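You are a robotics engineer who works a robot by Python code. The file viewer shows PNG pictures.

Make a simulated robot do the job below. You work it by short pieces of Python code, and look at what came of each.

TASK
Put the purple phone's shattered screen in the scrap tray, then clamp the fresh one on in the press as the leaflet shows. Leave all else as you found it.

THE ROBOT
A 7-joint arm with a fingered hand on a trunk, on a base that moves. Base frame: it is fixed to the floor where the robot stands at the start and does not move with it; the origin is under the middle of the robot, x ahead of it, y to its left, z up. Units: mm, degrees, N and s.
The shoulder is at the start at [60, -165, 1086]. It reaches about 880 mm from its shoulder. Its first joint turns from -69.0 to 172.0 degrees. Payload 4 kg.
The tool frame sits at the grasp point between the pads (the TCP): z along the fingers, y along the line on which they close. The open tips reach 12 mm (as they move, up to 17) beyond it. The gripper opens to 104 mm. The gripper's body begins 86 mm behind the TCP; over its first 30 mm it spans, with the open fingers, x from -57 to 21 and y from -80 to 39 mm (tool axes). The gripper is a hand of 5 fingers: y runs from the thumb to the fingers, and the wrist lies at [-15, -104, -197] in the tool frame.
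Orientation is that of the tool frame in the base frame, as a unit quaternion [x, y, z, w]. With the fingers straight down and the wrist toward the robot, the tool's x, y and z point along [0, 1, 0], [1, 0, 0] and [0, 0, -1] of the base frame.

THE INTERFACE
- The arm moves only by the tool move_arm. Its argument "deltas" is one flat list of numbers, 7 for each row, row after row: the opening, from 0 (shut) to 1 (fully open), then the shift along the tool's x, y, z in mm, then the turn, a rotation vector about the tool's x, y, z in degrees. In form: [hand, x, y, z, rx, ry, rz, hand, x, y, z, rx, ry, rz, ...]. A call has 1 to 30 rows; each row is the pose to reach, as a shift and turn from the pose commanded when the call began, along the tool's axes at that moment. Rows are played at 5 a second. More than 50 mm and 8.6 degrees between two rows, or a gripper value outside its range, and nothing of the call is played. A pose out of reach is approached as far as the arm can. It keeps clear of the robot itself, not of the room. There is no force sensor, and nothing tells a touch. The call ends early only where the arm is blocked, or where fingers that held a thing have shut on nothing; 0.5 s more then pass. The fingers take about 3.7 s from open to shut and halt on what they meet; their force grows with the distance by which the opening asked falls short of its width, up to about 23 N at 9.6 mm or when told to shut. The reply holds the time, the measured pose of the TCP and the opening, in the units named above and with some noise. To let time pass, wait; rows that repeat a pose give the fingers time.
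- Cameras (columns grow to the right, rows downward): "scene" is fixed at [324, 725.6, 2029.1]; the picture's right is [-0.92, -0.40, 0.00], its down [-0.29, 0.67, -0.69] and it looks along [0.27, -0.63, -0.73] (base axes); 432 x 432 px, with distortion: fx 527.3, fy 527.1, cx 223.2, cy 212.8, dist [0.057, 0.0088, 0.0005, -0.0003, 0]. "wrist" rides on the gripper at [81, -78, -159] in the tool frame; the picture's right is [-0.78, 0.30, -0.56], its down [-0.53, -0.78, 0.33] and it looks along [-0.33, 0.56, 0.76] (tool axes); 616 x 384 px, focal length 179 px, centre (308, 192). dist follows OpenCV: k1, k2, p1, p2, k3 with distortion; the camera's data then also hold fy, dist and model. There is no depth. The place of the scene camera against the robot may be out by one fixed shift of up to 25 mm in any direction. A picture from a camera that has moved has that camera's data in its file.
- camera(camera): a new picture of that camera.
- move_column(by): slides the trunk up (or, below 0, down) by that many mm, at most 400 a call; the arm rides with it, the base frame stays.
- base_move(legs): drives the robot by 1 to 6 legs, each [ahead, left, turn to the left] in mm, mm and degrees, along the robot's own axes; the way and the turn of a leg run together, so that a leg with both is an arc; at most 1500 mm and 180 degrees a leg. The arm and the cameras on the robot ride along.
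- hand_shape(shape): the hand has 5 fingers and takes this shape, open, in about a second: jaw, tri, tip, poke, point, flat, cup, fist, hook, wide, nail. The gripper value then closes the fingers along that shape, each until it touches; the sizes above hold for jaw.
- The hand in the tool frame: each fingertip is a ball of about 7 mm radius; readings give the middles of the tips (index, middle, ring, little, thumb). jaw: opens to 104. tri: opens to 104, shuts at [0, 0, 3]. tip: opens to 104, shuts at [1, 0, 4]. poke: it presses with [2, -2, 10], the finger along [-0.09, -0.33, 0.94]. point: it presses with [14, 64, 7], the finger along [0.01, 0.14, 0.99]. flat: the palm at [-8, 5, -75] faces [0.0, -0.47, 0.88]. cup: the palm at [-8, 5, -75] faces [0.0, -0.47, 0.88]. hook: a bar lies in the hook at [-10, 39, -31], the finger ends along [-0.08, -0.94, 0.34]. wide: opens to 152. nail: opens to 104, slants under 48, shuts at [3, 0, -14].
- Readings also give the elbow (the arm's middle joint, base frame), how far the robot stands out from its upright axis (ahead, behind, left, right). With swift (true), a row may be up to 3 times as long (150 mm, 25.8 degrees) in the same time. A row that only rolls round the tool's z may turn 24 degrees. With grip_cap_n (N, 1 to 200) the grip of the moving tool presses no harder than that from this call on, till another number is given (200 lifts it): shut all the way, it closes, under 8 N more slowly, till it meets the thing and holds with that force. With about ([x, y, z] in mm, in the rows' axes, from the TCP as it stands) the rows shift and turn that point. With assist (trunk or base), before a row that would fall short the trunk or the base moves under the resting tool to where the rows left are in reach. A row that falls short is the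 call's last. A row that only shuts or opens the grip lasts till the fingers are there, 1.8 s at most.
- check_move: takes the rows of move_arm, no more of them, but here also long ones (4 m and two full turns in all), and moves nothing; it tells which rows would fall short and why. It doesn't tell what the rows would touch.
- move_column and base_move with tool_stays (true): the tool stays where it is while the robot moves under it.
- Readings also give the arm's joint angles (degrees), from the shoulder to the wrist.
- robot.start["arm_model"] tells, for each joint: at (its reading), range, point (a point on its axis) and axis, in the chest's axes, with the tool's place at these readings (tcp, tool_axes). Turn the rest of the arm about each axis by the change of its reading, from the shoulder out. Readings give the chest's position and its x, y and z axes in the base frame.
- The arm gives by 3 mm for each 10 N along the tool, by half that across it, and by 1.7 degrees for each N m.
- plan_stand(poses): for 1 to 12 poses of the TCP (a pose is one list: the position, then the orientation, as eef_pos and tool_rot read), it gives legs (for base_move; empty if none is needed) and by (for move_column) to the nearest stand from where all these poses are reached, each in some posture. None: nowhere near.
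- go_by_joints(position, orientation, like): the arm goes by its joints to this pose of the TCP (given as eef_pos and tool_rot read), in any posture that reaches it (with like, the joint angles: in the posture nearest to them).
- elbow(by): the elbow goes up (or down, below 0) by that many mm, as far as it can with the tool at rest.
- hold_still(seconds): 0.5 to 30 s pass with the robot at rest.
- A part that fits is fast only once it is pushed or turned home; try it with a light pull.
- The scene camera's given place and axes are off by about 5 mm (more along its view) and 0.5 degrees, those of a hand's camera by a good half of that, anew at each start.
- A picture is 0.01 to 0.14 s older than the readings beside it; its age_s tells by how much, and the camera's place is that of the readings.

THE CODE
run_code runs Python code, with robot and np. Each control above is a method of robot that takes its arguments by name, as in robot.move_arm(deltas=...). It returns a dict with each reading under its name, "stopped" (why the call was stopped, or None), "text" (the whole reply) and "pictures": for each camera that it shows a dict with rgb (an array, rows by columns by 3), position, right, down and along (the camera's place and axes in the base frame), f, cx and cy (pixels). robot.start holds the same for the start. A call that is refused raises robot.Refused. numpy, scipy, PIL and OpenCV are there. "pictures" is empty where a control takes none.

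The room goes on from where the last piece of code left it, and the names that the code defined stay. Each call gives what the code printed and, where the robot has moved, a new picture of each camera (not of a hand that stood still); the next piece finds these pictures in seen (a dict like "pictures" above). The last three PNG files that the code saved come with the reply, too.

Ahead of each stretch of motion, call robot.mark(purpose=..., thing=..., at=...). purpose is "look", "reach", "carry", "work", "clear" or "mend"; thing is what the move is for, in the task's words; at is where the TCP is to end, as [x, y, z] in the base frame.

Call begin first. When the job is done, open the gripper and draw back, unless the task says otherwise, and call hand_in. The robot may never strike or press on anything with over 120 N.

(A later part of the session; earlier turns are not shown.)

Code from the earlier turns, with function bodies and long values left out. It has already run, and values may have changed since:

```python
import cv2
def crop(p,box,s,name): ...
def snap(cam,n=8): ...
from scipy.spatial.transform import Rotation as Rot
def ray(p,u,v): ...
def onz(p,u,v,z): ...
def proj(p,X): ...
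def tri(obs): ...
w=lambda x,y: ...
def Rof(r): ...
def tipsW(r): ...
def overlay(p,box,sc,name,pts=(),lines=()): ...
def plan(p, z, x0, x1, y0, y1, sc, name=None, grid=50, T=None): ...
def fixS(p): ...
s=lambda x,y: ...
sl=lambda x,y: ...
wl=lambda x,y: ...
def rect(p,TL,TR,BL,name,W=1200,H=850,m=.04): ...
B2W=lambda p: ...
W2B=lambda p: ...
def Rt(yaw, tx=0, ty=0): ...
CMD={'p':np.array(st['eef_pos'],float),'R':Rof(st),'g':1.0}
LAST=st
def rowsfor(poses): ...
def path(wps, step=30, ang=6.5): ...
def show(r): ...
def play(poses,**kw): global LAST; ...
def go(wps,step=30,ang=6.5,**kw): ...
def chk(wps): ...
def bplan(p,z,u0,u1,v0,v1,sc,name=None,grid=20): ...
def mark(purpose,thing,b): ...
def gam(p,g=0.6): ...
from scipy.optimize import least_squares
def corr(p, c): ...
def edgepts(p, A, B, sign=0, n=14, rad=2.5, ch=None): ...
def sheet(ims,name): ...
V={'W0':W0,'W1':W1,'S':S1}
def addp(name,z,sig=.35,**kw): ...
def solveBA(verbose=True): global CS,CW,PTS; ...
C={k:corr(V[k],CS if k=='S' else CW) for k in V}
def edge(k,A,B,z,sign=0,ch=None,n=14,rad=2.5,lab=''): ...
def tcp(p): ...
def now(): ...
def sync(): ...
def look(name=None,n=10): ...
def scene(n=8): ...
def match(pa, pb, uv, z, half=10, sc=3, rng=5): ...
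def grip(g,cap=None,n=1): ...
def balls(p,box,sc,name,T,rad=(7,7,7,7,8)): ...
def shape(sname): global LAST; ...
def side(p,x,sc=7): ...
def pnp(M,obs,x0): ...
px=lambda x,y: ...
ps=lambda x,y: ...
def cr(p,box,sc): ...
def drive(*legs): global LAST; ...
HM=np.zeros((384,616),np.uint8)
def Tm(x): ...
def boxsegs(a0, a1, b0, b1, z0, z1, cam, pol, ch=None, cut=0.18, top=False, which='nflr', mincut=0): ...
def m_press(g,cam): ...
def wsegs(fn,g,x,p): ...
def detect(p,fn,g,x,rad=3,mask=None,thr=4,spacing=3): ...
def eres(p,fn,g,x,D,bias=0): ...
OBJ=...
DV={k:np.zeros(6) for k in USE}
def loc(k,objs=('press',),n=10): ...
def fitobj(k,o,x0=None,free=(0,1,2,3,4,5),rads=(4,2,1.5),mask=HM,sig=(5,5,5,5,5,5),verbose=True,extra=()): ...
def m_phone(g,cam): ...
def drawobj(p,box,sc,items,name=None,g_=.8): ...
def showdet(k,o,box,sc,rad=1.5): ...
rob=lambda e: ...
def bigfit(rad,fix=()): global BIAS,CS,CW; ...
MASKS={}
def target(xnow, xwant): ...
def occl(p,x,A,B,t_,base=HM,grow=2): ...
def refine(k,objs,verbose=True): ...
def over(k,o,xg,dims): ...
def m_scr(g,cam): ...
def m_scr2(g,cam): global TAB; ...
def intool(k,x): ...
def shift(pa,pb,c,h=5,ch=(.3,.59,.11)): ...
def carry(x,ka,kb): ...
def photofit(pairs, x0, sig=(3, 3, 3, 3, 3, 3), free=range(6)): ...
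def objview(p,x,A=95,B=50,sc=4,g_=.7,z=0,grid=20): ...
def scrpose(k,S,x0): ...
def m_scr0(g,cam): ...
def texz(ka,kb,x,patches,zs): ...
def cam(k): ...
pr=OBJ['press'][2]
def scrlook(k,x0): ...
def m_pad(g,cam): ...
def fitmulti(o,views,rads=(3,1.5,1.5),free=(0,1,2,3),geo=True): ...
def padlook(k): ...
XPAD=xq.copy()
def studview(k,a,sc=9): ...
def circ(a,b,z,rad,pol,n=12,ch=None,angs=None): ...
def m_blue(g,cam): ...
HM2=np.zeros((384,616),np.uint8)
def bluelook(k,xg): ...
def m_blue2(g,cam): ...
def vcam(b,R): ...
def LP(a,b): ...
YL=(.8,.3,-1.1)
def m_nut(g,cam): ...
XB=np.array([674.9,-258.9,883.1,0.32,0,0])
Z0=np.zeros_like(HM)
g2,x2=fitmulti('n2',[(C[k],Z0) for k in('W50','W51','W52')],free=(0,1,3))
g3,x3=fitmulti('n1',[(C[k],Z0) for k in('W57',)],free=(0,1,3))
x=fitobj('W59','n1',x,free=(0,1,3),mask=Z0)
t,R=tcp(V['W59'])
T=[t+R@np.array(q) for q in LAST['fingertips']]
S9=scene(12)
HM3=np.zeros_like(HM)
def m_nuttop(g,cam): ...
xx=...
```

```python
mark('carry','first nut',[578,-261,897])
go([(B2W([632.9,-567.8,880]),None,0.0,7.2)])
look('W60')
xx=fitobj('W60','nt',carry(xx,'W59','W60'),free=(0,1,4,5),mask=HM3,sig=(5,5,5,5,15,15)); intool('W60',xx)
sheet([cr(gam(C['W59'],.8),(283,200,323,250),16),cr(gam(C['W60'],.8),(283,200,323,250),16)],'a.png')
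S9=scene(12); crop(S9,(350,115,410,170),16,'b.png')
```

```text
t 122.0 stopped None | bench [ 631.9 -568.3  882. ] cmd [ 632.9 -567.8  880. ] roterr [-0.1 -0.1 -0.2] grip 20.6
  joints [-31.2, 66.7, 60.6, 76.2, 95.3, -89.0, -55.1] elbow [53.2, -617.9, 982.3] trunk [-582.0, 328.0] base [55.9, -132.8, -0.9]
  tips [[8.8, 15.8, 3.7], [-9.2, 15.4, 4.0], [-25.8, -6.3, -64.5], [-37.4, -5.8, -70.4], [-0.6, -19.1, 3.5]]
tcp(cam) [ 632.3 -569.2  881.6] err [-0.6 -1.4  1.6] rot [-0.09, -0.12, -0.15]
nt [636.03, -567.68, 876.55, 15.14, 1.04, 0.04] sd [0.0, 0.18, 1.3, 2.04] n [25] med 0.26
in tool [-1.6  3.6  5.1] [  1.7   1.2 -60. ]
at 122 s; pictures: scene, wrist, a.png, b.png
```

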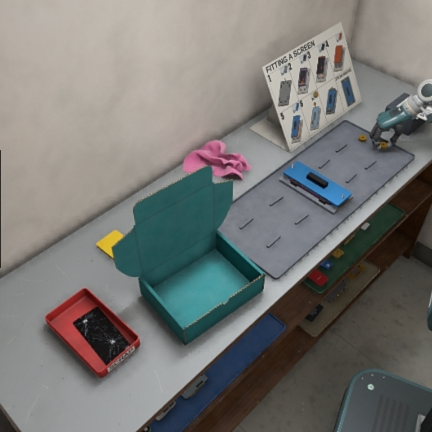

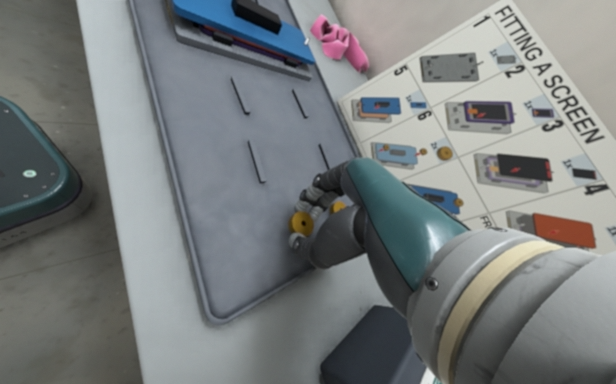

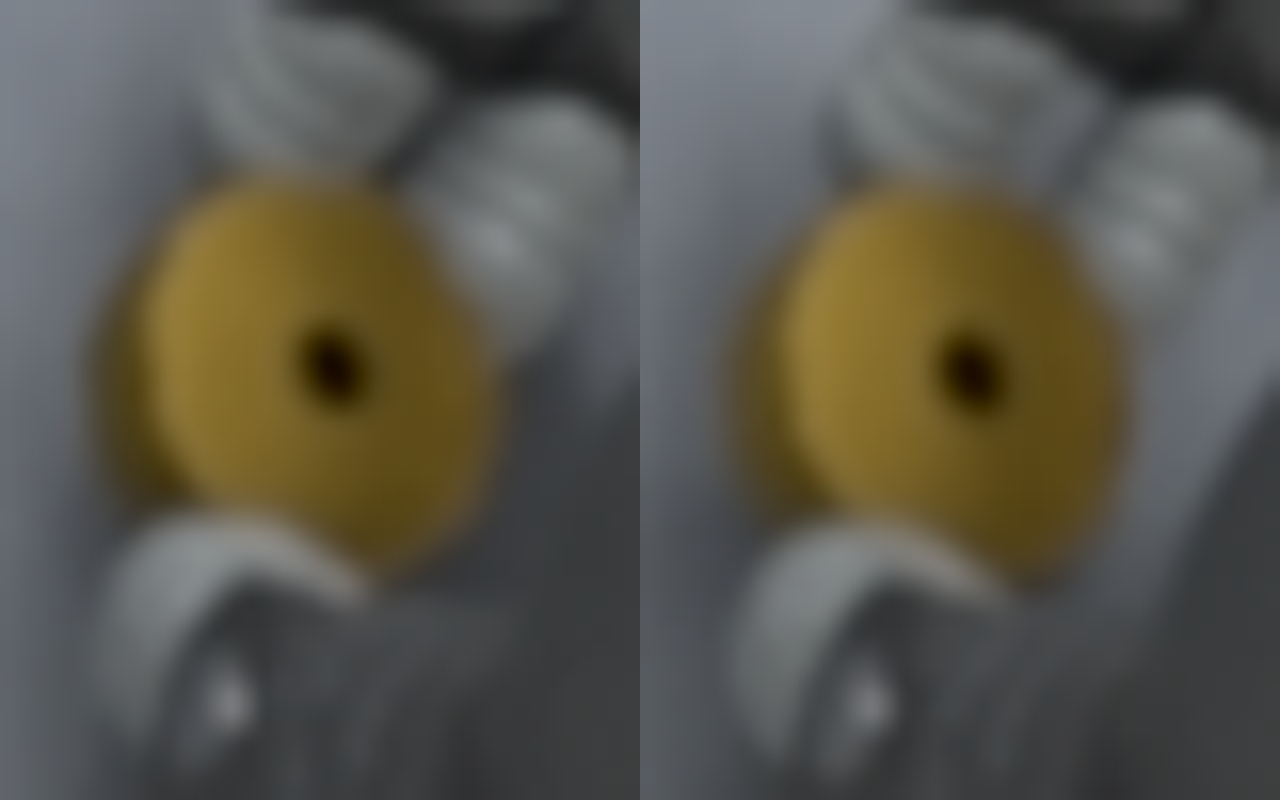

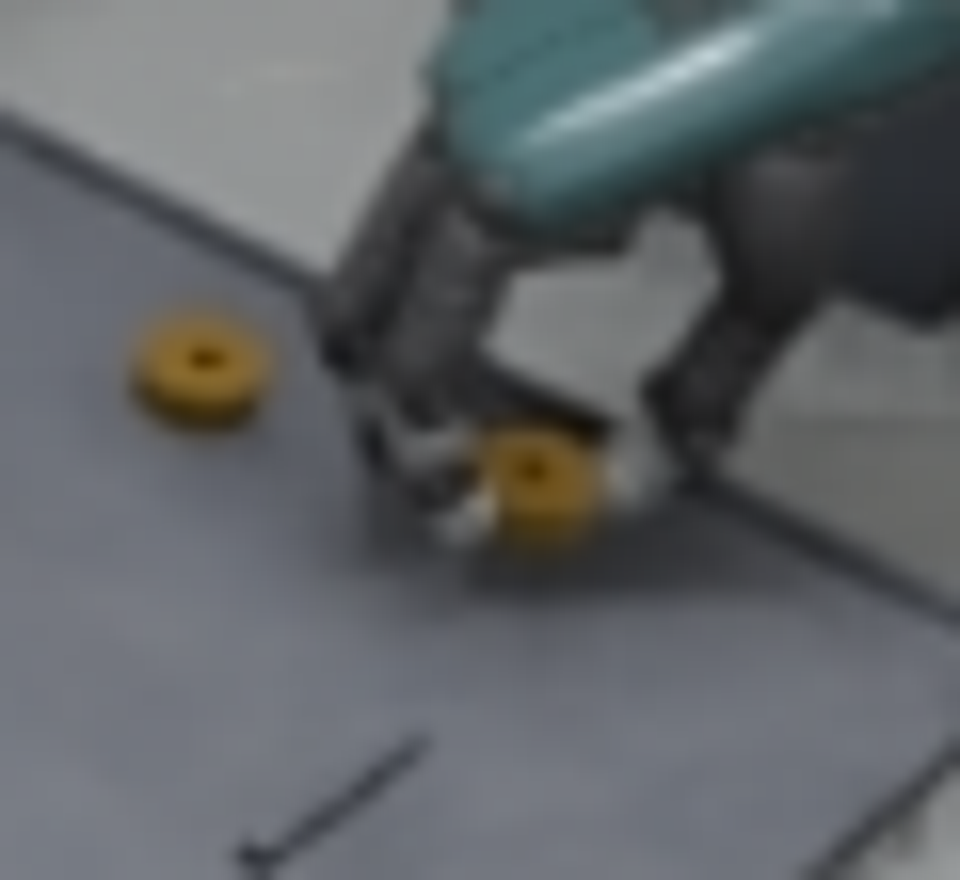

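```python
t0,R0_=Tm(pr); ST=[t0+R0_@[a,0,33.5] for a in(-97.3,97.3)]; print(ST)
Rn=Rt(45,-1,0.5); NB=np.array([-0.8,2.6,13.8])
pw=B2W(ST[0]+[0,0,6.5])-Rn@NB; print(W2B(pw))
mark('carry','first nut',W2B(pw)-[0,0,19.5])
go([(B2W([628,-545,905]),None,0.0,20),(pw+B2W([4,-25,8]),Rn,0.0,34),(pw,Rn,0.0,14)])
look('W61')
HM4=HM2.copy(); cv2.circle(HM4,(302,223),18,1,-1); HM4|=HM3
MASKS['W61','blue2']=HM4; MASKS['W61','press']=occl(C['W61'],XB,107.3,38.2,8,base=HM4,grow=2)|occl(C['W61'],XPAD,81.5,37.8,6,base=HM4,grow=2)
refine('W61',['press','blue2'])
xx=fitobj('W61','nt',carry(xx,'W60','W61'),free=(0,1,4,5),mask=HM3,sig=(5,5,5,5,15,15)); intool('W61',xx)
S9=scene(16); 
drawobj(C['W61'],(240,150,400,300),7,[('blue2',XB,(255,255,0)),('press',pr,(255,0,0)),('nt',xx,(0,255,0))],'a.png')
sheet([drawobj(S9,(322,172,362,217),16,[('blue2',XB,(255,255,0)),('n1',xx,(0,255,0))]),cr(S9,(322,172,362,217),16)],'b.png')
```

```text
[array([ 577.9, -259.3,  896. ]), array([ 772.5, -258.2,  896. ])]
[ 575.4 -260.9  916.3]
t 124.9 stopped None | bench [ 574.6 -261.8  917.5] cmd [ 575.4 -260.9  916.3] roterr [ 0.  -0.1 -0.2] grip 21.4
  joints [-33.6, 72.4, 49.2, 130.2, 85.6, -72.3, 3.4] elbow [69.8, -627.4, 1002.0] trunk [-582.0, 328.0] base [55.9, -132.8, -0.9]
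  tips [[8.0, 17.0, 2.6], [-9.2, 15.4, 4.0], [-23.9, -3.5, -64.8], [-37.0, -4.3, -70.8], [-0.6, -19.1, 3.5]]
tcp(cam) [ 575.1 -260.7  918.9] err [-0.4  0.2  2.6] rot [-0.04, -0.14, -0.09]
W61 dv [-1.44, -0.46, -0.53, -0.0, -0.05, 0.05] [('press', 20, 0.05), ('blue2', 15, 0.06)] 
  TCP [573.57, -259.81, 918.57] err [-1.86, 1.06, 2.27] rot [-0.02, -0.07, -0.07]
nt [577.38, -258.53, 913.53, 15.06, 1.35, 0.17] sd [0.0, 0.23, 1.27, 3.25] n [21] med 0.46
in tool [-1.8  3.5  5.1] [  1.7   1.5 -60. ]
at 125 s; pictures: scene, wrist, a.png, b.png
```

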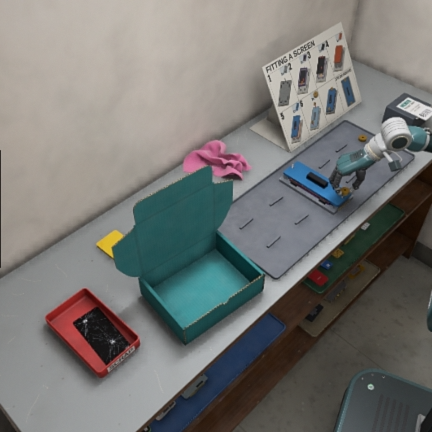

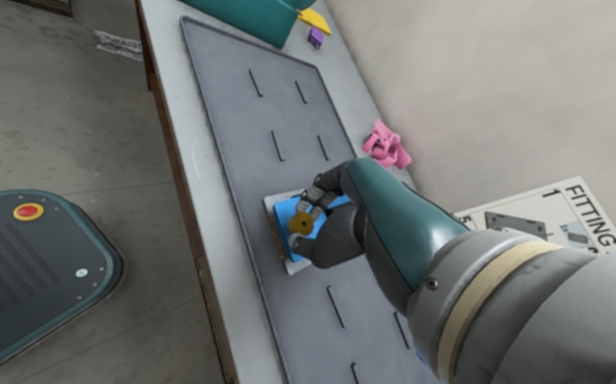

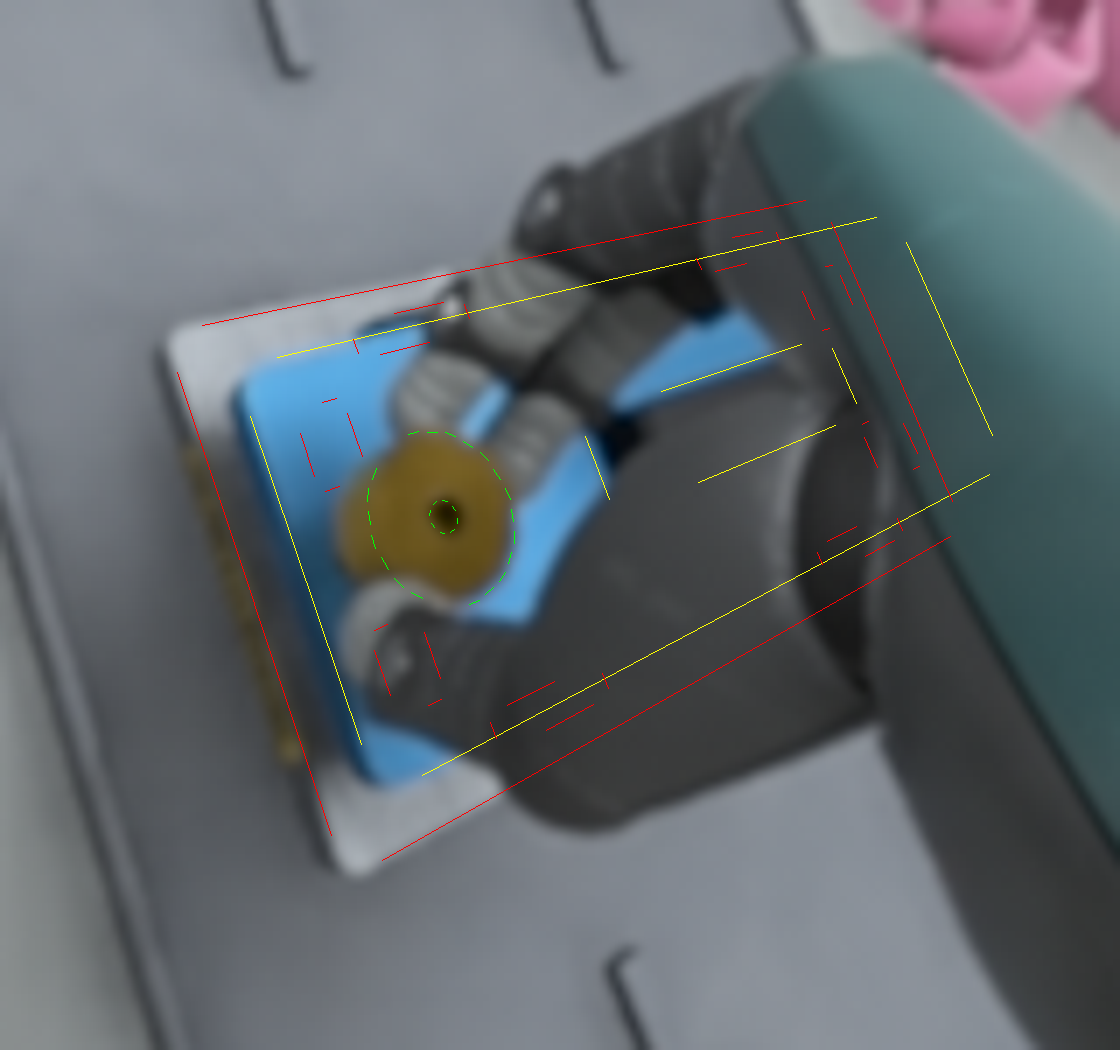

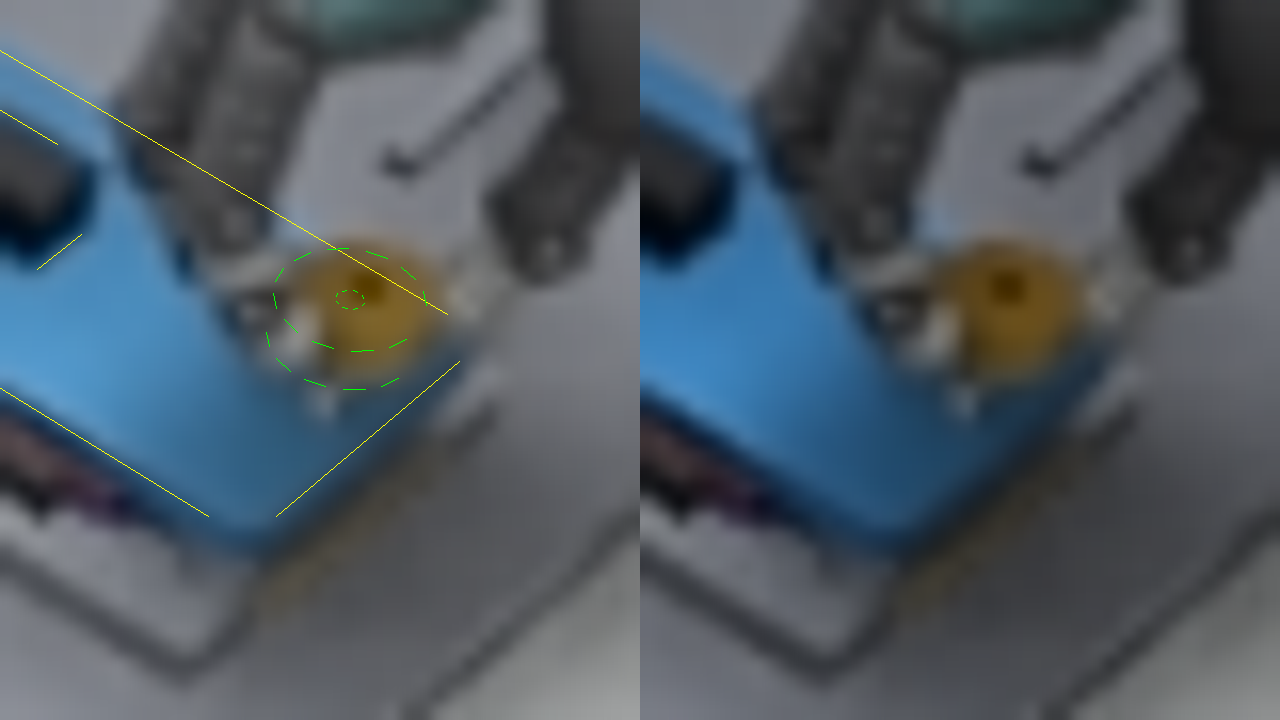

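```python
def blob(p,u,v,r=3,ch=(.6,.4,0),sgn=-1):
    I=p['f32']@np.array(ch); i0,j0=int(v),int(u); jj,ii=np.meshgrid(np.arange(j0-r,j0+r+1),np.arange(i0-r,i0+r+1)); m=(jj+.5-u)**2+(ii+.5-v)**2<=(r+.2)**2
    X=jj[m]+.5;Y=ii[m]+.5;Z=I[ii[m],jj[m]]
    f=lambda q:q[2]+q[5]*(X-u)+q[6]*(Y-v)+sgn*q[3]*np.exp(-((X-q[0])**2+(Y-q[1])**2)/(2*q[4]**2))-Z
    q=least_squares(f,[u,v,Z.mean(),40,1,0,0]).x; return q[:2]
def sceneoff(S,items,mask):
    d=np.zeros(2)
    for rad in (1.5,1.2):
        sh=lambda d:{**S,'cx':S['cx']+d[0],'cy':S['cy']+d[1]}
        D=[detect(sh(d),OBJ[o][0],OBJ[o][1],x,rad=rad,mask=m) for o,x,m in items]
        d=least_squares(lambda d:np.concatenate([rob(eres(sh(d),OBJ[o][0],OBJ[o][1],x,D_,-.1)/.25) for (o,x,m),D_ in zip(items,D)]),d+.01).x
    print('scene off',d.round(2).tolist(),[len(q) for q in D]); return sh(d)
SM=np.zeros((432,432),np.uint8); SM[150:196,328:432]=1
S9c=sceneoff(S9,[('blue2',XB,SM)],None)
hw=blob(C['W61'],303.6,223.6,4); hs=blob(S9,345,190,2); print(hw.tolist(),hs.tolist())
X,e=tri([(C['W61'],*hw),(S9c,*hs)]); print(W2B(X).round(2).tolist(),e)
t,R=tcp(corr(V['W61'],DV['W61'])); print(R.T@(X-t))
for z in (913.5,915,916.5,918): print(z,W2B(onz(C['W61'],*hw,z)),W2B(onz(S9c,*hs,z)))
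print('stud in scene',(proj(S9c,B2W([ST[0],ST[0]-[0,0,13]]))-[322,172])*16)
h50=blob(C['W50'],217.2,303.4,6); h58=blob(C['W58'],303.2,225,4); h57=blob(C['W57'],291.8,232.5,4)
for obs in ([(C['W50'],*h50),(C['W58'],*h58)],[(C['W50'],*h50),(C['W57'],*h57)]):
    X,e=tri(obs); print(W2B(X),e)
```

```text
scene off [0.36, -0.09] [47]
[303.96837637051897, 223.5051850342559] [345.0331041915341, 189.97753262105346]
[575.39, -258.5, 917.54] [0.0, 0.0]
[-0.4  2.2  1.1]
913.5 [ 578.3 -258.4  913.5] [ 577.4 -262.4  913.5]
915 [ 577.2 -258.4  915. ] [ 576.7 -261.   915. ]
916.5 [ 576.1 -258.5  916.5] [ 575.9 -259.5  916.5]
918 [ 575.  -258.5  918. ] [ 575.2 -258.1  918. ]
stud in scene [[340.4 361.1]
 [329.  409.9]]
[ 631.8 -567.1  867.3] [1.1, 1.1]
[ 631.5 -565.9  868.3] [0.0, 0.0]
at 125 s; pictures: none, as the robot has not moved
```

```python
NT=np.array([-0.4,2.2,1.4])
def nutlook(k,i,box=(322,172,362,217),sm=None):
    global S9,S9c
    look(k); MASKS[k,'blue2']=HM4; MASKS[k,'press']=occl(C[k],XB,107.3,38.2,8,base=HM4,grow=2)|occl(C[k],XPAD,81.5,37.8,6,base=HM4,grow=2)
    t,R=refine(k,['press','blue2']); S9=scene(16); S9c={**S9,'cx':S9['cx']+.36,'cy':S9['cy']-.09}
    X0=t+R@NT; hw=blob(C[k],*proj(C[k],X0)[0],4); print('hole px',hw.round(2).tolist(),'at grip depth',W2B(onz(C[k],*hw,X0[2])).round(2).tolist(),'stud',ST[i].round(2).tolist())
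    hs=blob(S9c,*proj(S9c,X0)[0],2); X,e=tri([(C[k],*hw),(S9c,*hs)]); print('tri',W2B(X).round(2).tolist(),e,'in tool',R.T@(X-t))
    cr(gam(C[k],.8),(255,175,355,275),10).save('a.png'); cr(S9,box,20).save('b.png')
b=W2B(CMD['p'])+[2.2,-0.8,0]
go([(B2W(b+[0,0,-6]),None,0.0,6),(B2W(b+[0,0,-11]),None,0.0,2.5)])
nutlook('W62',0)
```

```text
t 126.0 stopped None | bench [ 575.9 -262.   909.7] cmd [ 577.6 -261.7  905.3] roterr [-0.1 -0.2 -0.2] grip 22.2
  joints [-34.1, 71.7, 47.8, 129.8, 84.4, -70.8, 2.5] elbow [66.8, -623.9, 1005.9] trunk [-582.0, 328.0] base [55.9, -132.8, -0.9]
  tips [[8.2, 15.5, 3.4], [-8.6, 14.7, 2.3], [-23.9, -3.5, -64.8], [-37.0, -4.3, -70.8], [-0.6, -19.1, 3.5]]
tcp(cam) [ 576.9 -262.6  908.6] err [-0.8 -0.9  3.3] rot [-0.26, -0.13, -0.1]
W62 dv [-0.79, -1.27, -0.79, 0.05, -0.02, 0.04] [('press', 22, 0.06), ('blue2', 15, 0.12)] 
  TCP [575.95, -261.11, 909.23] err [-1.69, 0.56, 3.92] rot [-0.3, -0.08, -0.11]
hole px [304.35, 223.5] at grip depth [578.47, -259.92, 907.88] stud [577.92, -259.34, 896.05]
tri [-46.73, 259.8, 1951.93] [553.0, 553.0] in tool [  816.4   -46.9 -1038.1]
at 126 s; pictures: scene, wrist, a.png, b.png
```

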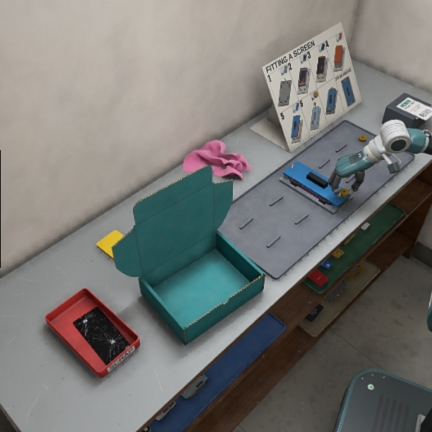

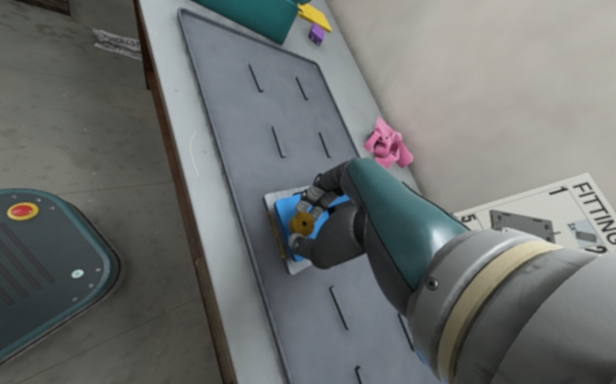

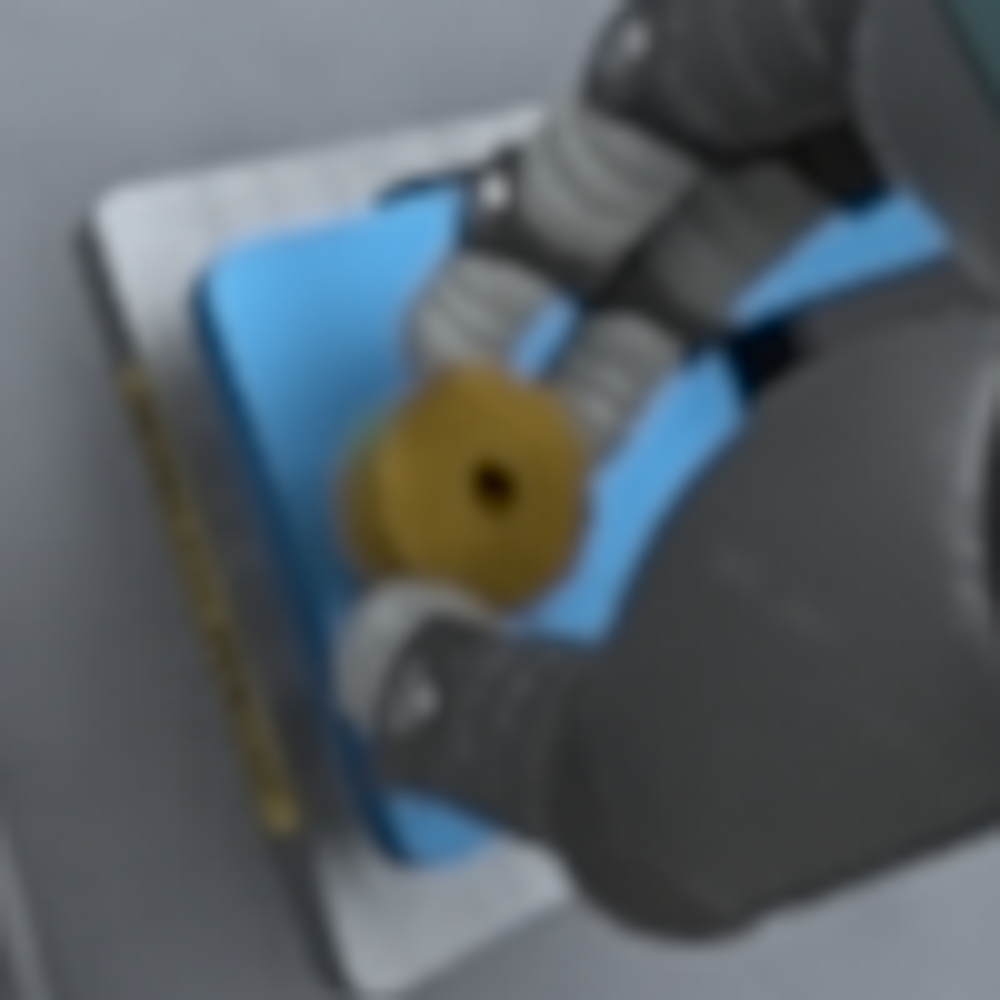

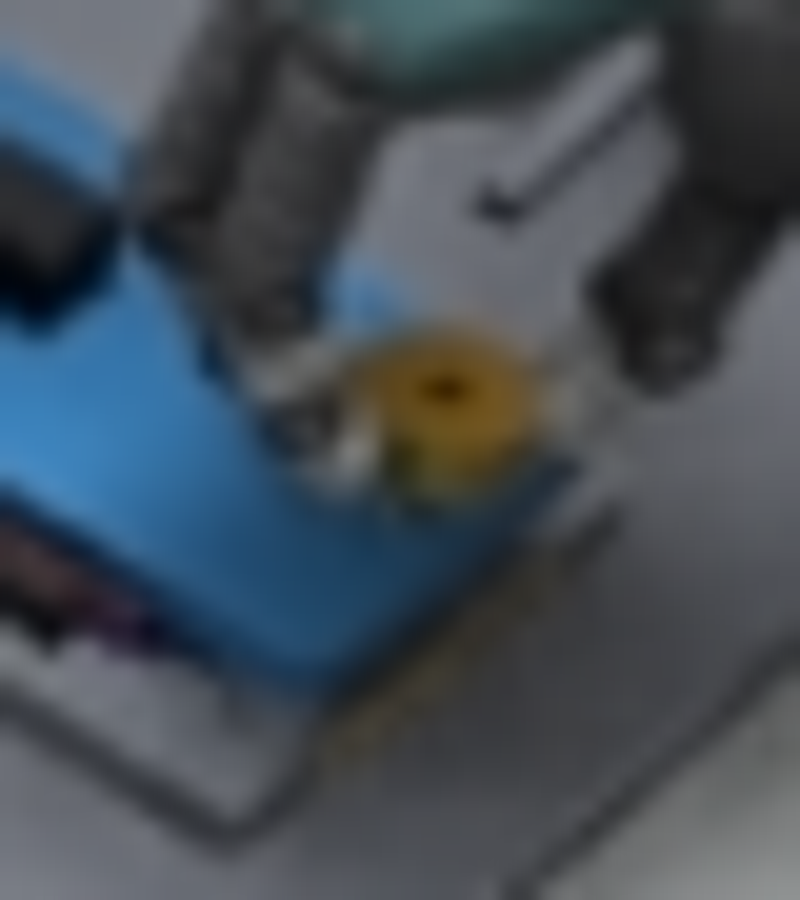

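```python
mark('work','first nut',[577.4,-261.4,895])
def nutlook(k,i,box=(322,172,362,217),sm=None):
    global S9,S9c
    look(k); MASKS[k,'blue2']=HM4; MASKS[k,'press']=occl(C[k],XB,107.3,38.2,8,base=HM4,grow=2)|occl(C[k],XPAD,81.5,37.8,6,base=HM4,grow=2)
    t,R=refine(k,['press','blue2']); S9=scene(16); S9c={**S9,'cx':S9['cx']+.36,'cy':S9['cy']-.09}; SS[k]=S9c
    X0=t+R@NT; hw=blob(C[k],*proj(C[k],X0)[0],4); print('hole px',hw.round(2).tolist(),'at grip depth',W2B(onz(C[k],*hw,X0[2])).round(2).tolist(),'stud',ST[i].round(2).tolist())
    o,d=ray(C[k],*hw); s_=(B2W(ST[i])-o)[:2]@d[:2]/(d[:2]@d[:2]); print(' on stud axis',W2B(o+s_*d).round(2).tolist())
    cr(gam(C[k],.8),(255,175,355,275),10).save('a.png'); cr(S9,box,20).save('b.png')
SS={'W62':S9c}
b=W2B(CMD['p'])
go([(B2W(b+[-0.3,0.4,-3]),None,0.0,1.5)],grip_cap_n=18)
nutlook('W63',0)
```

```text
t 126.8 stopped None | bench [ 576.1 -262.   908.2] cmd [ 577.3 -261.3  902.3] roterr [-0.3 -0.2 -0.2] grip 20.2
  joints [-34.1, 71.5, 47.6, 129.8, 84.3, -70.5, 2.3] elbow [68.2, -624.9, 1001.5] trunk [-582.0, 328.0] base [55.9, -132.8, -0.9]
  tips [[8.4, 15.1, 4.2], [-8.6, 14.7, 2.3], [-23.9, -3.5, -64.8], [-37.0, -4.3, -70.8], [-0.6, -19.1, 3.5]]
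tcp(cam) [ 574.8 -261.6  908.3] err [-2.5 -0.3  6. ] rot [-0.35, -0.18, -0.11]
W63 dv [0.5, -0.84, 0.33, 0.04, 0.04, 0.04] [('press', 20, 0.14), ('blue2', 15, 0.14)] 
  TCP [575.69, -260.85, 908.76] err [-1.64, 0.42, 6.46] rot [-0.42, -0.18, -0.09]
hole px [304.59, 223.45] at grip depth [578.56, -259.69, 907.42] stud [577.92, -259.34, 896.05]
 on stud axis [577.93, -259.71, 908.27]
at 127 s; pictures: scene, wrist, a.png, b.png
```

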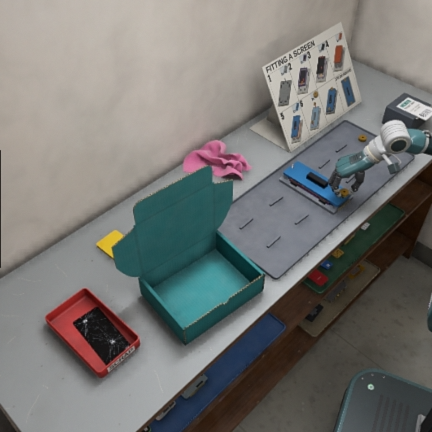

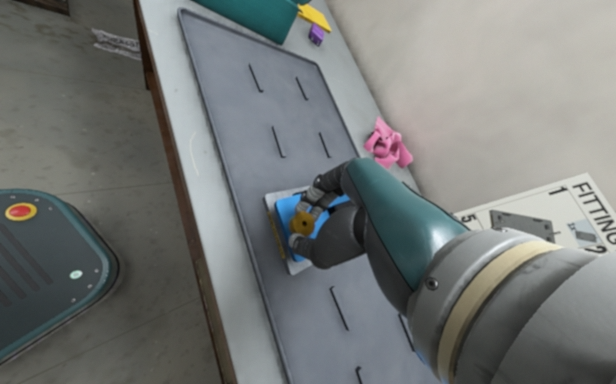

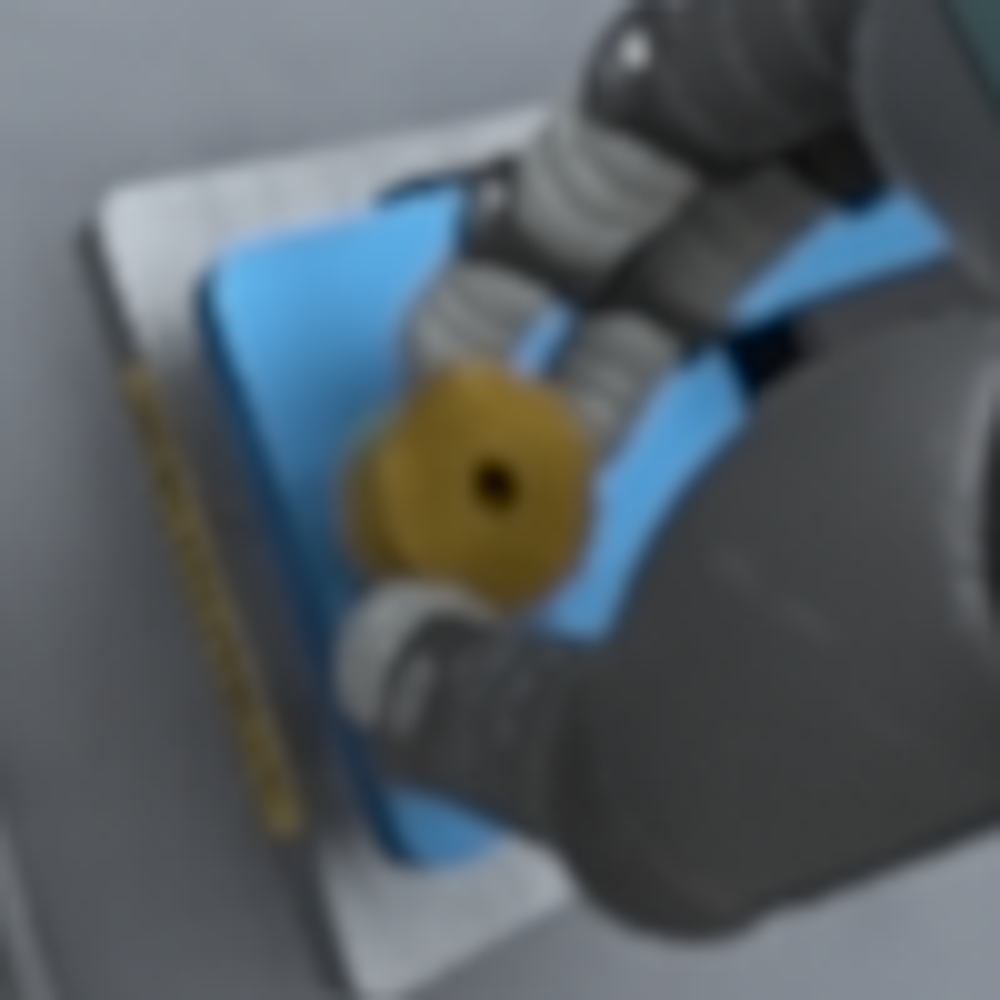

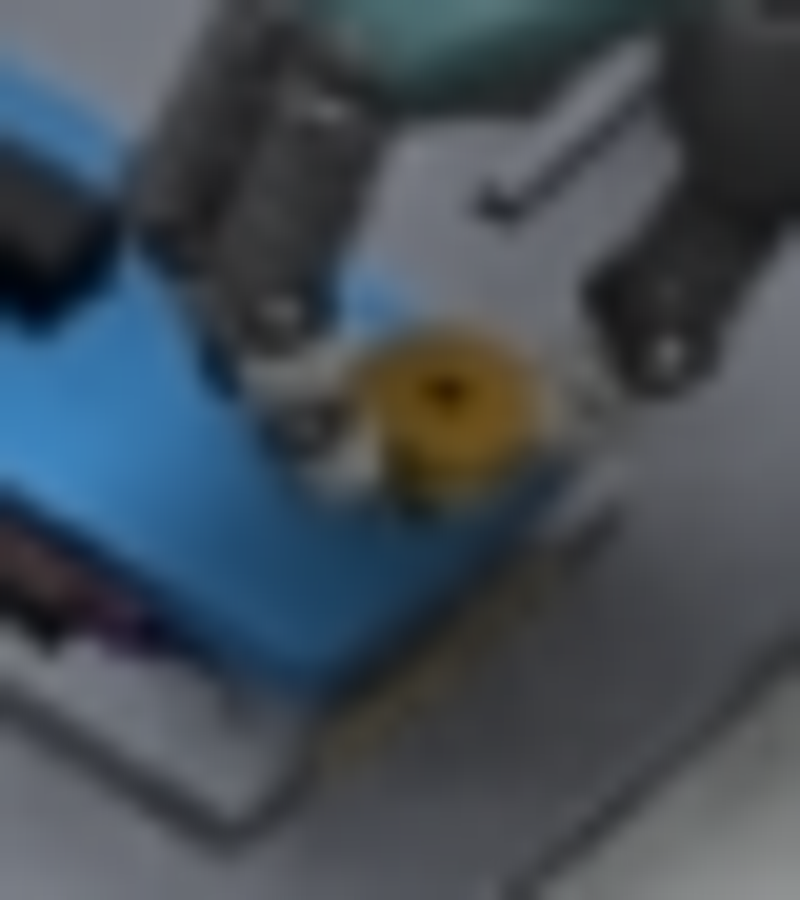

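```python
def m_nut3(g,cam):
    r,h,rh=g; o=[]
    for i in range(24):
        t=np.radians(15*i); n=np.array([np.cos(t),np.sin(t),0]); e=np.array([-n[1],n[0],0]); c=(r+(.25 if i%2 else 0))*n
        s_=(cam-c)@n/np.linalg.norm(cam-c)
        if s_<0: o.append((list(c-e),list(c+e),list(n),-1,YL))
        else:
            o.append((list(c-e-[0,0,h]),list(c+e-[0,0,h]),list(n),-1,YL))
            if s_>.35: o.append((list(c-e),list(c+e),list(n),-1,(1.,0,0)))
    return o+circ(0,0,0,rh,1,n=8,ch=(.6,.4,0))
OBJ['n3']=[m_nut3,np.array([13.6,12,2.5]),xx.copy()]
for k in ('W57','W58','W59','W60','W61','W62','W63'):
    t,R=tcp(corr(V[k],DV.get(k,np.zeros(6))))
    if k in('W57','W58'): X=W2B(onz(C[k],*(h57 if k=='W57' else h58),866.4))
    else: X=W2B(t+R@NT)
    OBJ['n3'][2]=np.r_[X,15,0,0]; print(k,end=' ')
    fn,g,x=OBJ['n3']; g=g.copy(); x=x.copy(); fr=[0,1,4,5]; m=Z0 if k in('W57','W58') else HM3
    for rad in (2.5,1.5,1.5):
        D=detect(C[k],fn,g,x,rad=rad,mask=m,thr=3)
        def f(d):
            z=x.copy(); z[fr]+=d[3:]; return np.r_[rob(eres(C[k],fn,g+d[:3],z,D,-.1)/.25) if len(wsegs(fn,g+d[:3],z,C[k])[0])==len(wsegs(fn,g,x,C[k])[0]) else np.full(len(D),9.),d/[1,.2,1,4,4,15,15]]
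        S_=fn(g,Tm(x)[1].T@(W2B(C[k]['position'])-x[:3])); cam0=Tm(x)[1].T@(W2B(C[k]['position'])-x[:3]); fn0=lambda g_,c_:fn(g_,cam0)
        def f(d):
            z=x.copy(); z[fr]+=d[3:]; return np.r_[rob(eres(C[k],fn0,g+d[:3],z,D,-.1)/.25),d/[1,.02,1,4,4,15,15]]
        so=least_squares(f,np.full(7,.01)); g+=so.x[:3]; x[fr]+=so.x[3:]
    tt,RR=Tm(x); print(g.round(2).tolist(),x.round(2).tolist(),'bottom',(tt+RR@[0,0,-12]).round(2).tolist(),len(D),np.median(np.abs(so.fun[:len(D)])).round(2))
    if k in('W58','W63'): globals()['im'+k]=drawobj(C[k],(283,203,323,248),16,[('n3',x,(255,0,0))])
sheet([imW58,imW63],'a.png')
```

```text
W57 [12.92, 12.0, 2.36] [631.41, -565.9, 866.4, 15.0, -28.06, -7.39] bottom [637.22, -565.94, 855.9] 32 1.3
W58 [12.44, 12.0, 2.35] [632.53, -568.2, 866.4, 15.0, -11.96, -1.74] bottom [635.03, -567.91, 854.67] 34 0.95
W59 [12.52, 12.0, 2.43] [633.53, -566.18, 866.48, 15.0, -7.1, -8.21] bottom [635.39, -567.46, 854.7] 29 1.08
W60 [12.43, 12.0, 2.44] [633.62, -567.45, 880.23, 15.0, -6.2, -6.44] bottom [635.22, -568.42, 868.38] 30 0.84
W61 [12.54, 12.0, 2.55] [575.44, -258.62, 917.21, 15.0, -1.4, 0.14] bottom [575.71, -258.51, 905.21] 29 0.41
W62 [12.69, 12.0, 2.34] [578.1, -259.87, 907.88, 15.0, -6.49, -2.69] bottom [579.55, -260.06, 895.97] 30 0.75
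W63 [12.83, 12.0, 2.46] [578.25, -259.59, 907.42, 15.0, -6.81, -4.05] bottom [579.84, -260.04, 895.53] 30 0.59
at 127 s; pictures: a.png
```

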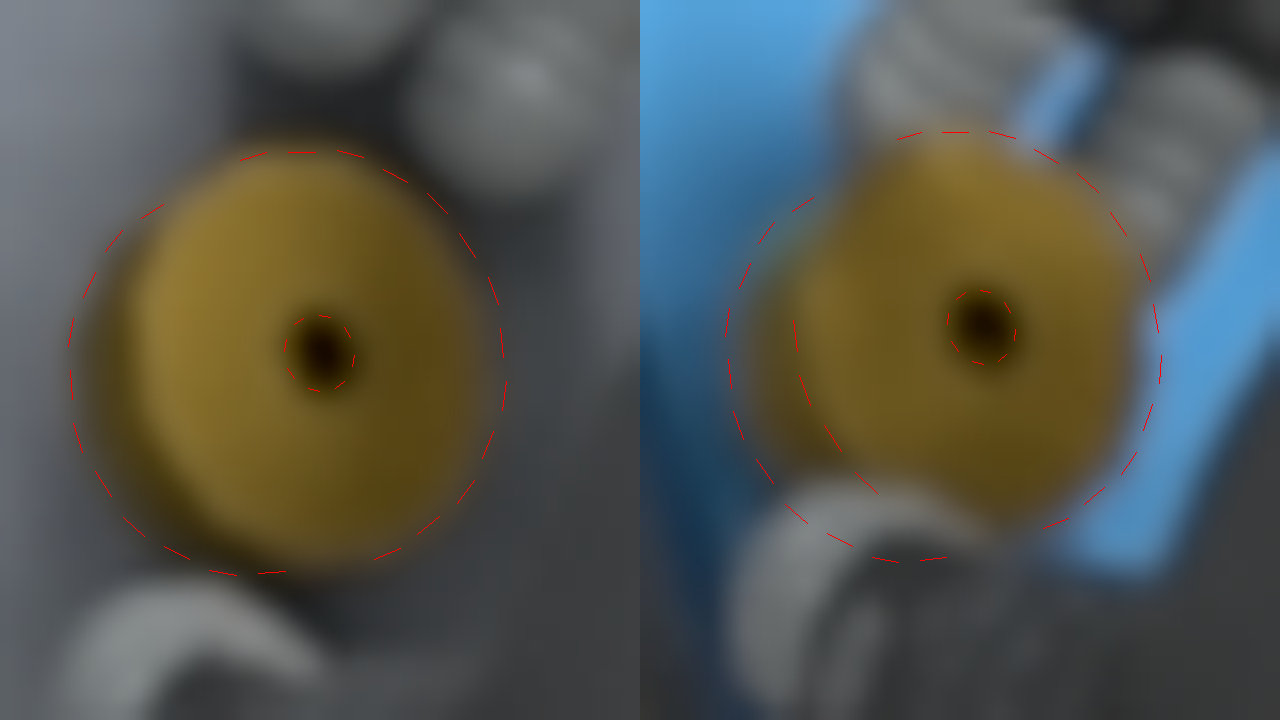

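```python
def nutfit(k,X,m,h=8,fr=[0,1,4,5],sh=.02):
    fn=m_nut3; g=np.array([13.4,h,2.5]); x=np.r_[X,15,0,0]
    for rad in (2.,1.3,1.3):
        cam0=Tm(x)[1].T@(W2B(C[k]['position'])-x[:3]); g0=g.copy(); S0=fn(g0,cam0)
        def fn0(g_,c_):
            o=[]
            for a,b,n,pol,ch in S0[:-8]:
                dd=np.array(n)*(g_[0]-g0[0])+np.array([0,0,-(g_[1]-g0[1]) if a[2]<-1 else 0]); o.append((np.array(a)+dd,np.array(b)+dd,n,pol,ch))
            return o+circ(0,0,0,g_[2],1,n=8,ch=(.6,.4,0))
        D=detect(C[k],fn0,g,x,rad=rad,mask=m,thr=3)
        def f(d):
            z=x.copy(); z[fr]+=d[3:]; return np.r_[rob(eres(C[k],fn0,g+d[:3],z,D,-.1)/.25),d/np.r_[1,sh,1,np.array([4,4,4,15,15,15])[fr]]]
        so=least_squares(f,np.full(3+len(fr),.01)); g=g+so.x[:3]; x[fr]+=so.x[3:]
    tt,RR=Tm(x); print(k,g.round(2).tolist(),x.round(2).tolist(),'bottom',(tt+RR@[0,0,-12]).round(2).tolist(),len(D),np.median(np.abs(so.fun[:len(D)])).round(2)); return g,x
for k in ('W57','W58','W59','W60','W61','W62','W63'):
    t,R=tcp(corr(V[k],DV.get(k,np.zeros(6))))
    X=W2B(onz(C[k],*(h57 if k=='W57' else h58),866.4)) if k in('W57','W58') else W2B(t+R@NT)
    m=Z0 if k in('W57','W58') else HM3
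    nutfit(k,X,m); nutfit(k,X,m,fr=[0,1],sh=3)
sheet([cr(gam(C['W57'],.7),(425,145,452,170),24),cr(gam(S9,.6),(352,128,372,148),30)],'a.png')
sheet([cr(gam(C['W59'],.7),(440,138,467,163),24),cr(gam(C['W59'],.7),(455,188,482,213),24)],'b.png')
rect(C['W59'],LP(.27,.53),LP(.8,.53),LP(.27,1),'c.png',W=1200,H=760,m=0)
```

```text
W57 [12.38, 8.0, 2.28] [632.78, -565.85, 866.4, 15.0, -8.42, -1.46] bottom [634.55, -565.69, 854.53] 32 0.93
W57 [13.48, 1.47, 2.37] [632.21, -565.86, 866.4, 15.0, 0.0, 0.0] bottom [632.21, -565.86, 854.4] 37 0.45
W58 [13.02, 8.0, 2.38] [632.51, -568.23, 866.4, 15.0, -5.99, 1.21] bottom [633.66, -567.66, 854.47] 37 0.98
W58 [13.57, 0.91, 2.46] [632.47, -568.08, 866.4, 15.0, 0.0, 0.0] bottom [632.47, -568.08, 854.4] 38 0.54
W59 [13.18, 8.0, 2.51] [633.39, -566.25, 866.48, 15.0, 0.57, -5.51] bottom [633.58, -567.39, 854.54] 30 0.48
W59 [13.25, 7.73, 2.51] [633.38, -566.61, 866.48, 15.0, 0.0, 0.0] bottom [633.38, -566.61, 854.48] 31 0.84
W60 [13.06, 8.0, 2.52] [633.4, -567.68, 880.23, 15.0, -0.17, -3.74] bottom [633.63, -568.43, 868.26] 31 0.77
W60 [13.14, 8.44, 2.52] [633.47, -567.87, 880.23, 15.0, 0.0, 0.0] bottom [633.47, -567.87, 868.23] 31 0.69
W61 [13.02, 8.01, 2.57] [574.91, -258.65, 917.21, 15.0, -1.12, 1.78] bottom [575.04, -258.23, 905.22] 30 1.01
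W61 [12.59, 12.01, 2.6] [575.5, -258.6, 917.21, 15.0, 0.0, 0.0] bottom [575.5, -258.6, 905.21] 29 0.41
W62 [13.26, 8.01, 2.5] [577.86, -260.12, 907.88, 15.0, -3.18, 2.76] bottom [578.36, -259.39, 895.91] 31 0.86
W62 [13.22, 9.97, 2.49] [578.2, -260.03, 907.88, 15.0, 0.0, 0.0] bottom [578.2, -260.03, 895.88] 31 0.8
W63 [13.29, 8.01, 2.55] [578.04, -259.78, 907.42, 15.0, -3.87, 0.41] bottom [578.8, -259.48, 895.44] 31 0.81
W63 [13.4, 9.68, 2.6] [578.37, -259.81, 907.42, 15.0, 0.0, 0.0] bottom [578.37, -259.81, 895.42] 31 0.97
at 127 s; pictures: a.png, b.png, c.png
```

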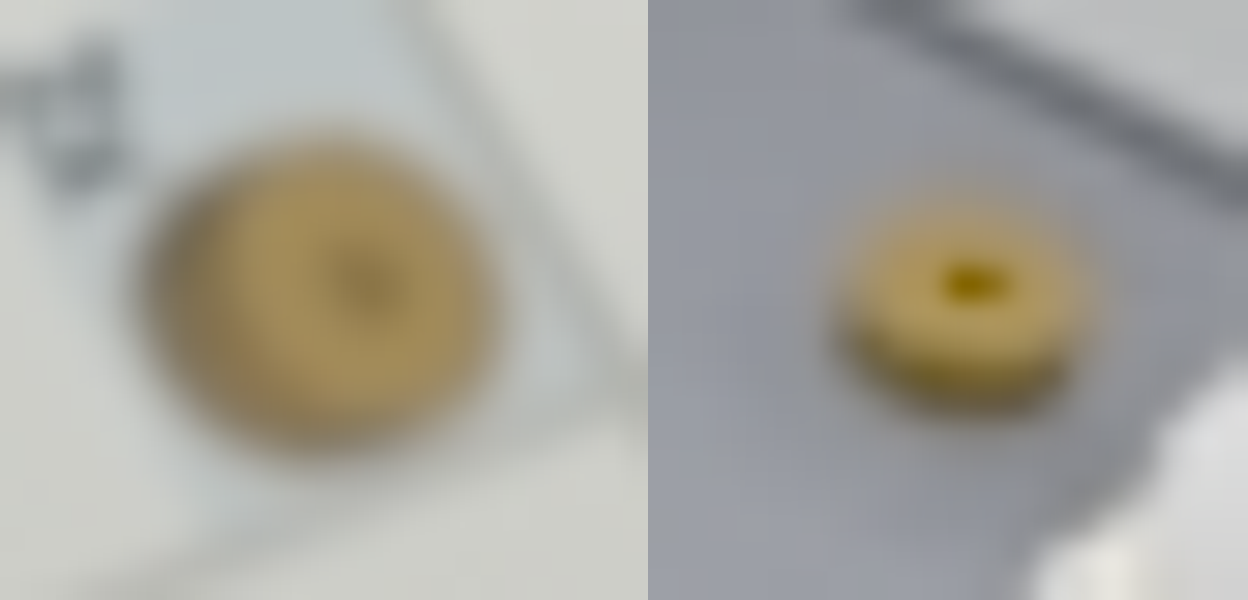

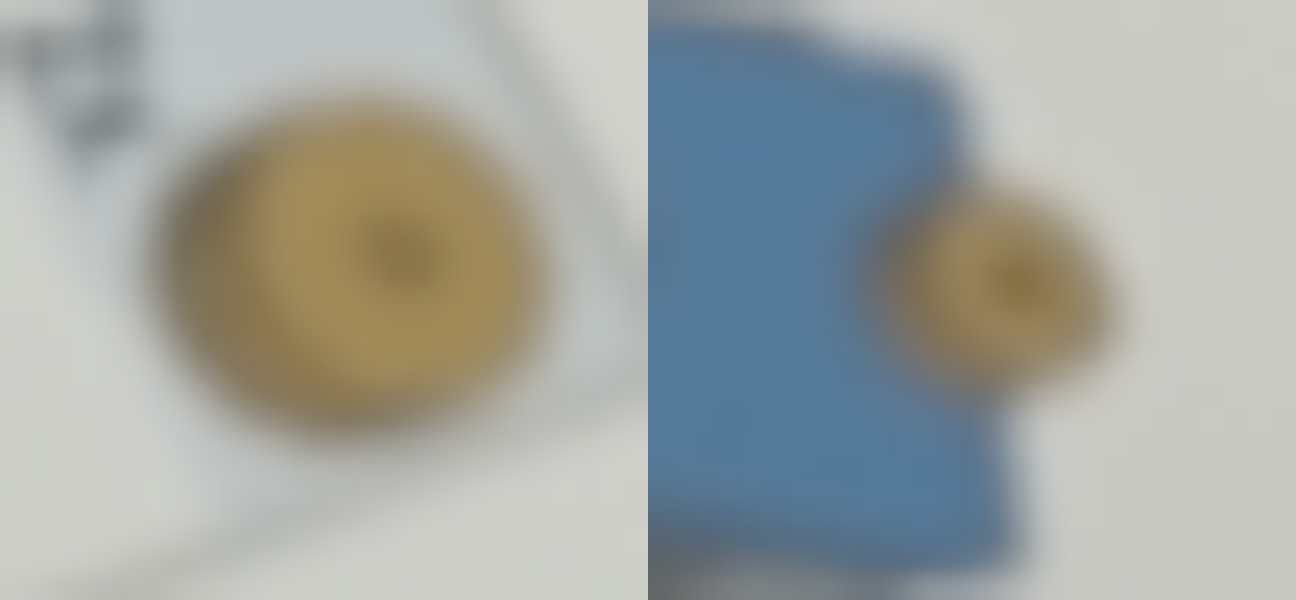

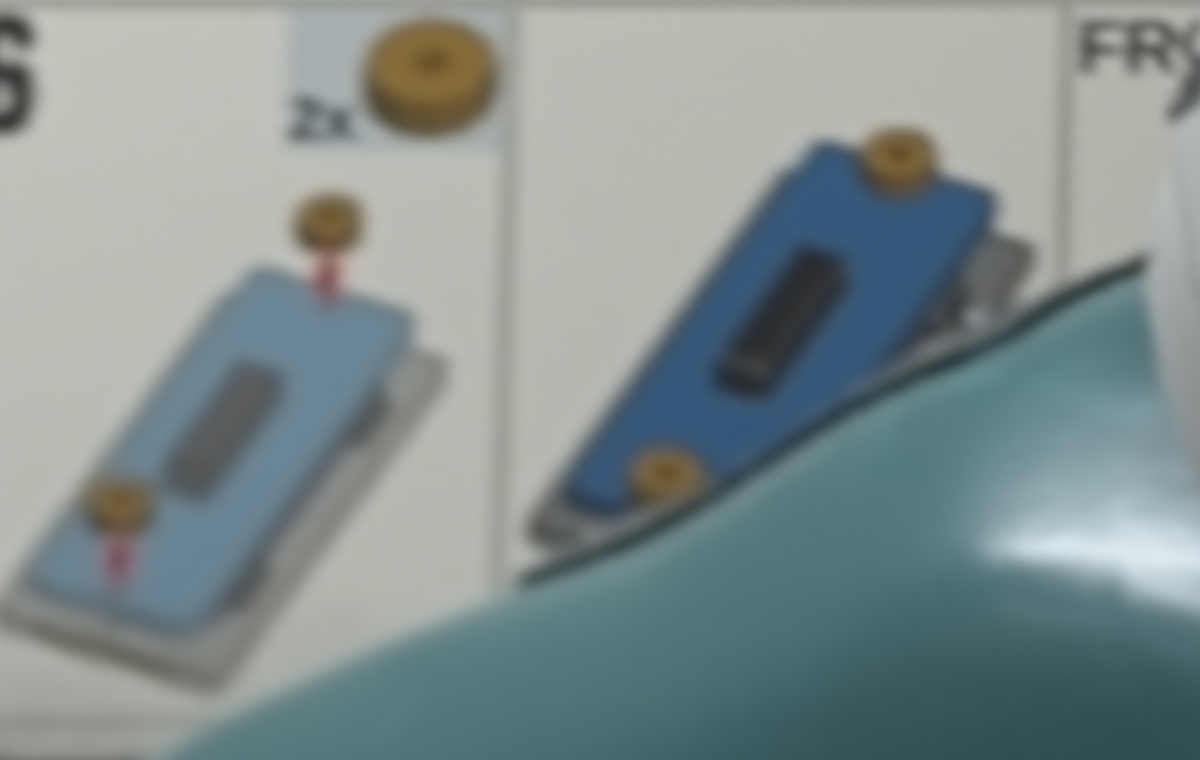

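```python
def twist(deg,dz,piv=None,stepdeg=8.4,dxy=(0,0),g=None):
    piv=NT if piv is None else piv
    c=CMD['p']+CMD['R']@piv; n=int(np.ceil(abs(deg)/stepdeg-1e-6)); o=[]
    for i in range(1,n+1):
        R=Rot.from_euler('z',-deg*i/n,degrees=True).as_matrix()@CMD['R']; o.append((c+B2W([dxy[0],dxy[1],dz])*i/n-R@piv,R,CMD['g'] if g is None else g))
    return o
NT=np.array([-0.7,2.3,0.8])
play(twist(84,0))
nutlook('W64',0)
```

```text
t 129.1 stopped None | bench [ 577.2 -258.8  902.9] cmd [ 578.1 -258.1  902.3] roterr [-0.3  0.1 -0.1] grip 20.2
  joints [-40.9, 107.6, 38.9, 139.2, 62.8, -97.6, 121.1] elbow [193.2, -619.7, 1159.9] trunk [-582.0, 328.0] base [55.9, -132.8, -0.9]
  tips [[8.4, 15.1, 4.2], [-8.6, 15.4, 3.7], [-23.9, -3.5, -64.8], [-37.0, -4.3, -70.8], [-1.1, -17.2, 2.0]]
tcp(cam) [ 575.6 -259.3  902. ] err [-2.5 -1.2 -0.3] rot [-0.4, -0.04, 0.15]
W64 dv [-2.45, -0.54, -0.43, 0.29, -0.07, 0.0] [('press', 34, 0.24), ('blue2', 85, 0.18)] 
  TCP [577.69, -257.16, 901.23] err [-0.4, 0.97, -1.08] rot [-0.59, 0.1, -0.02]
hole px [304.64, 222.87] at grip depth [579.69, -259.72, 900.48] stud [577.92, -259.34, 896.05]
 on stud axis [579.6, -259.09, 901.36]
at 129 s; pictures: scene, wrist, a.png, b.png
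```

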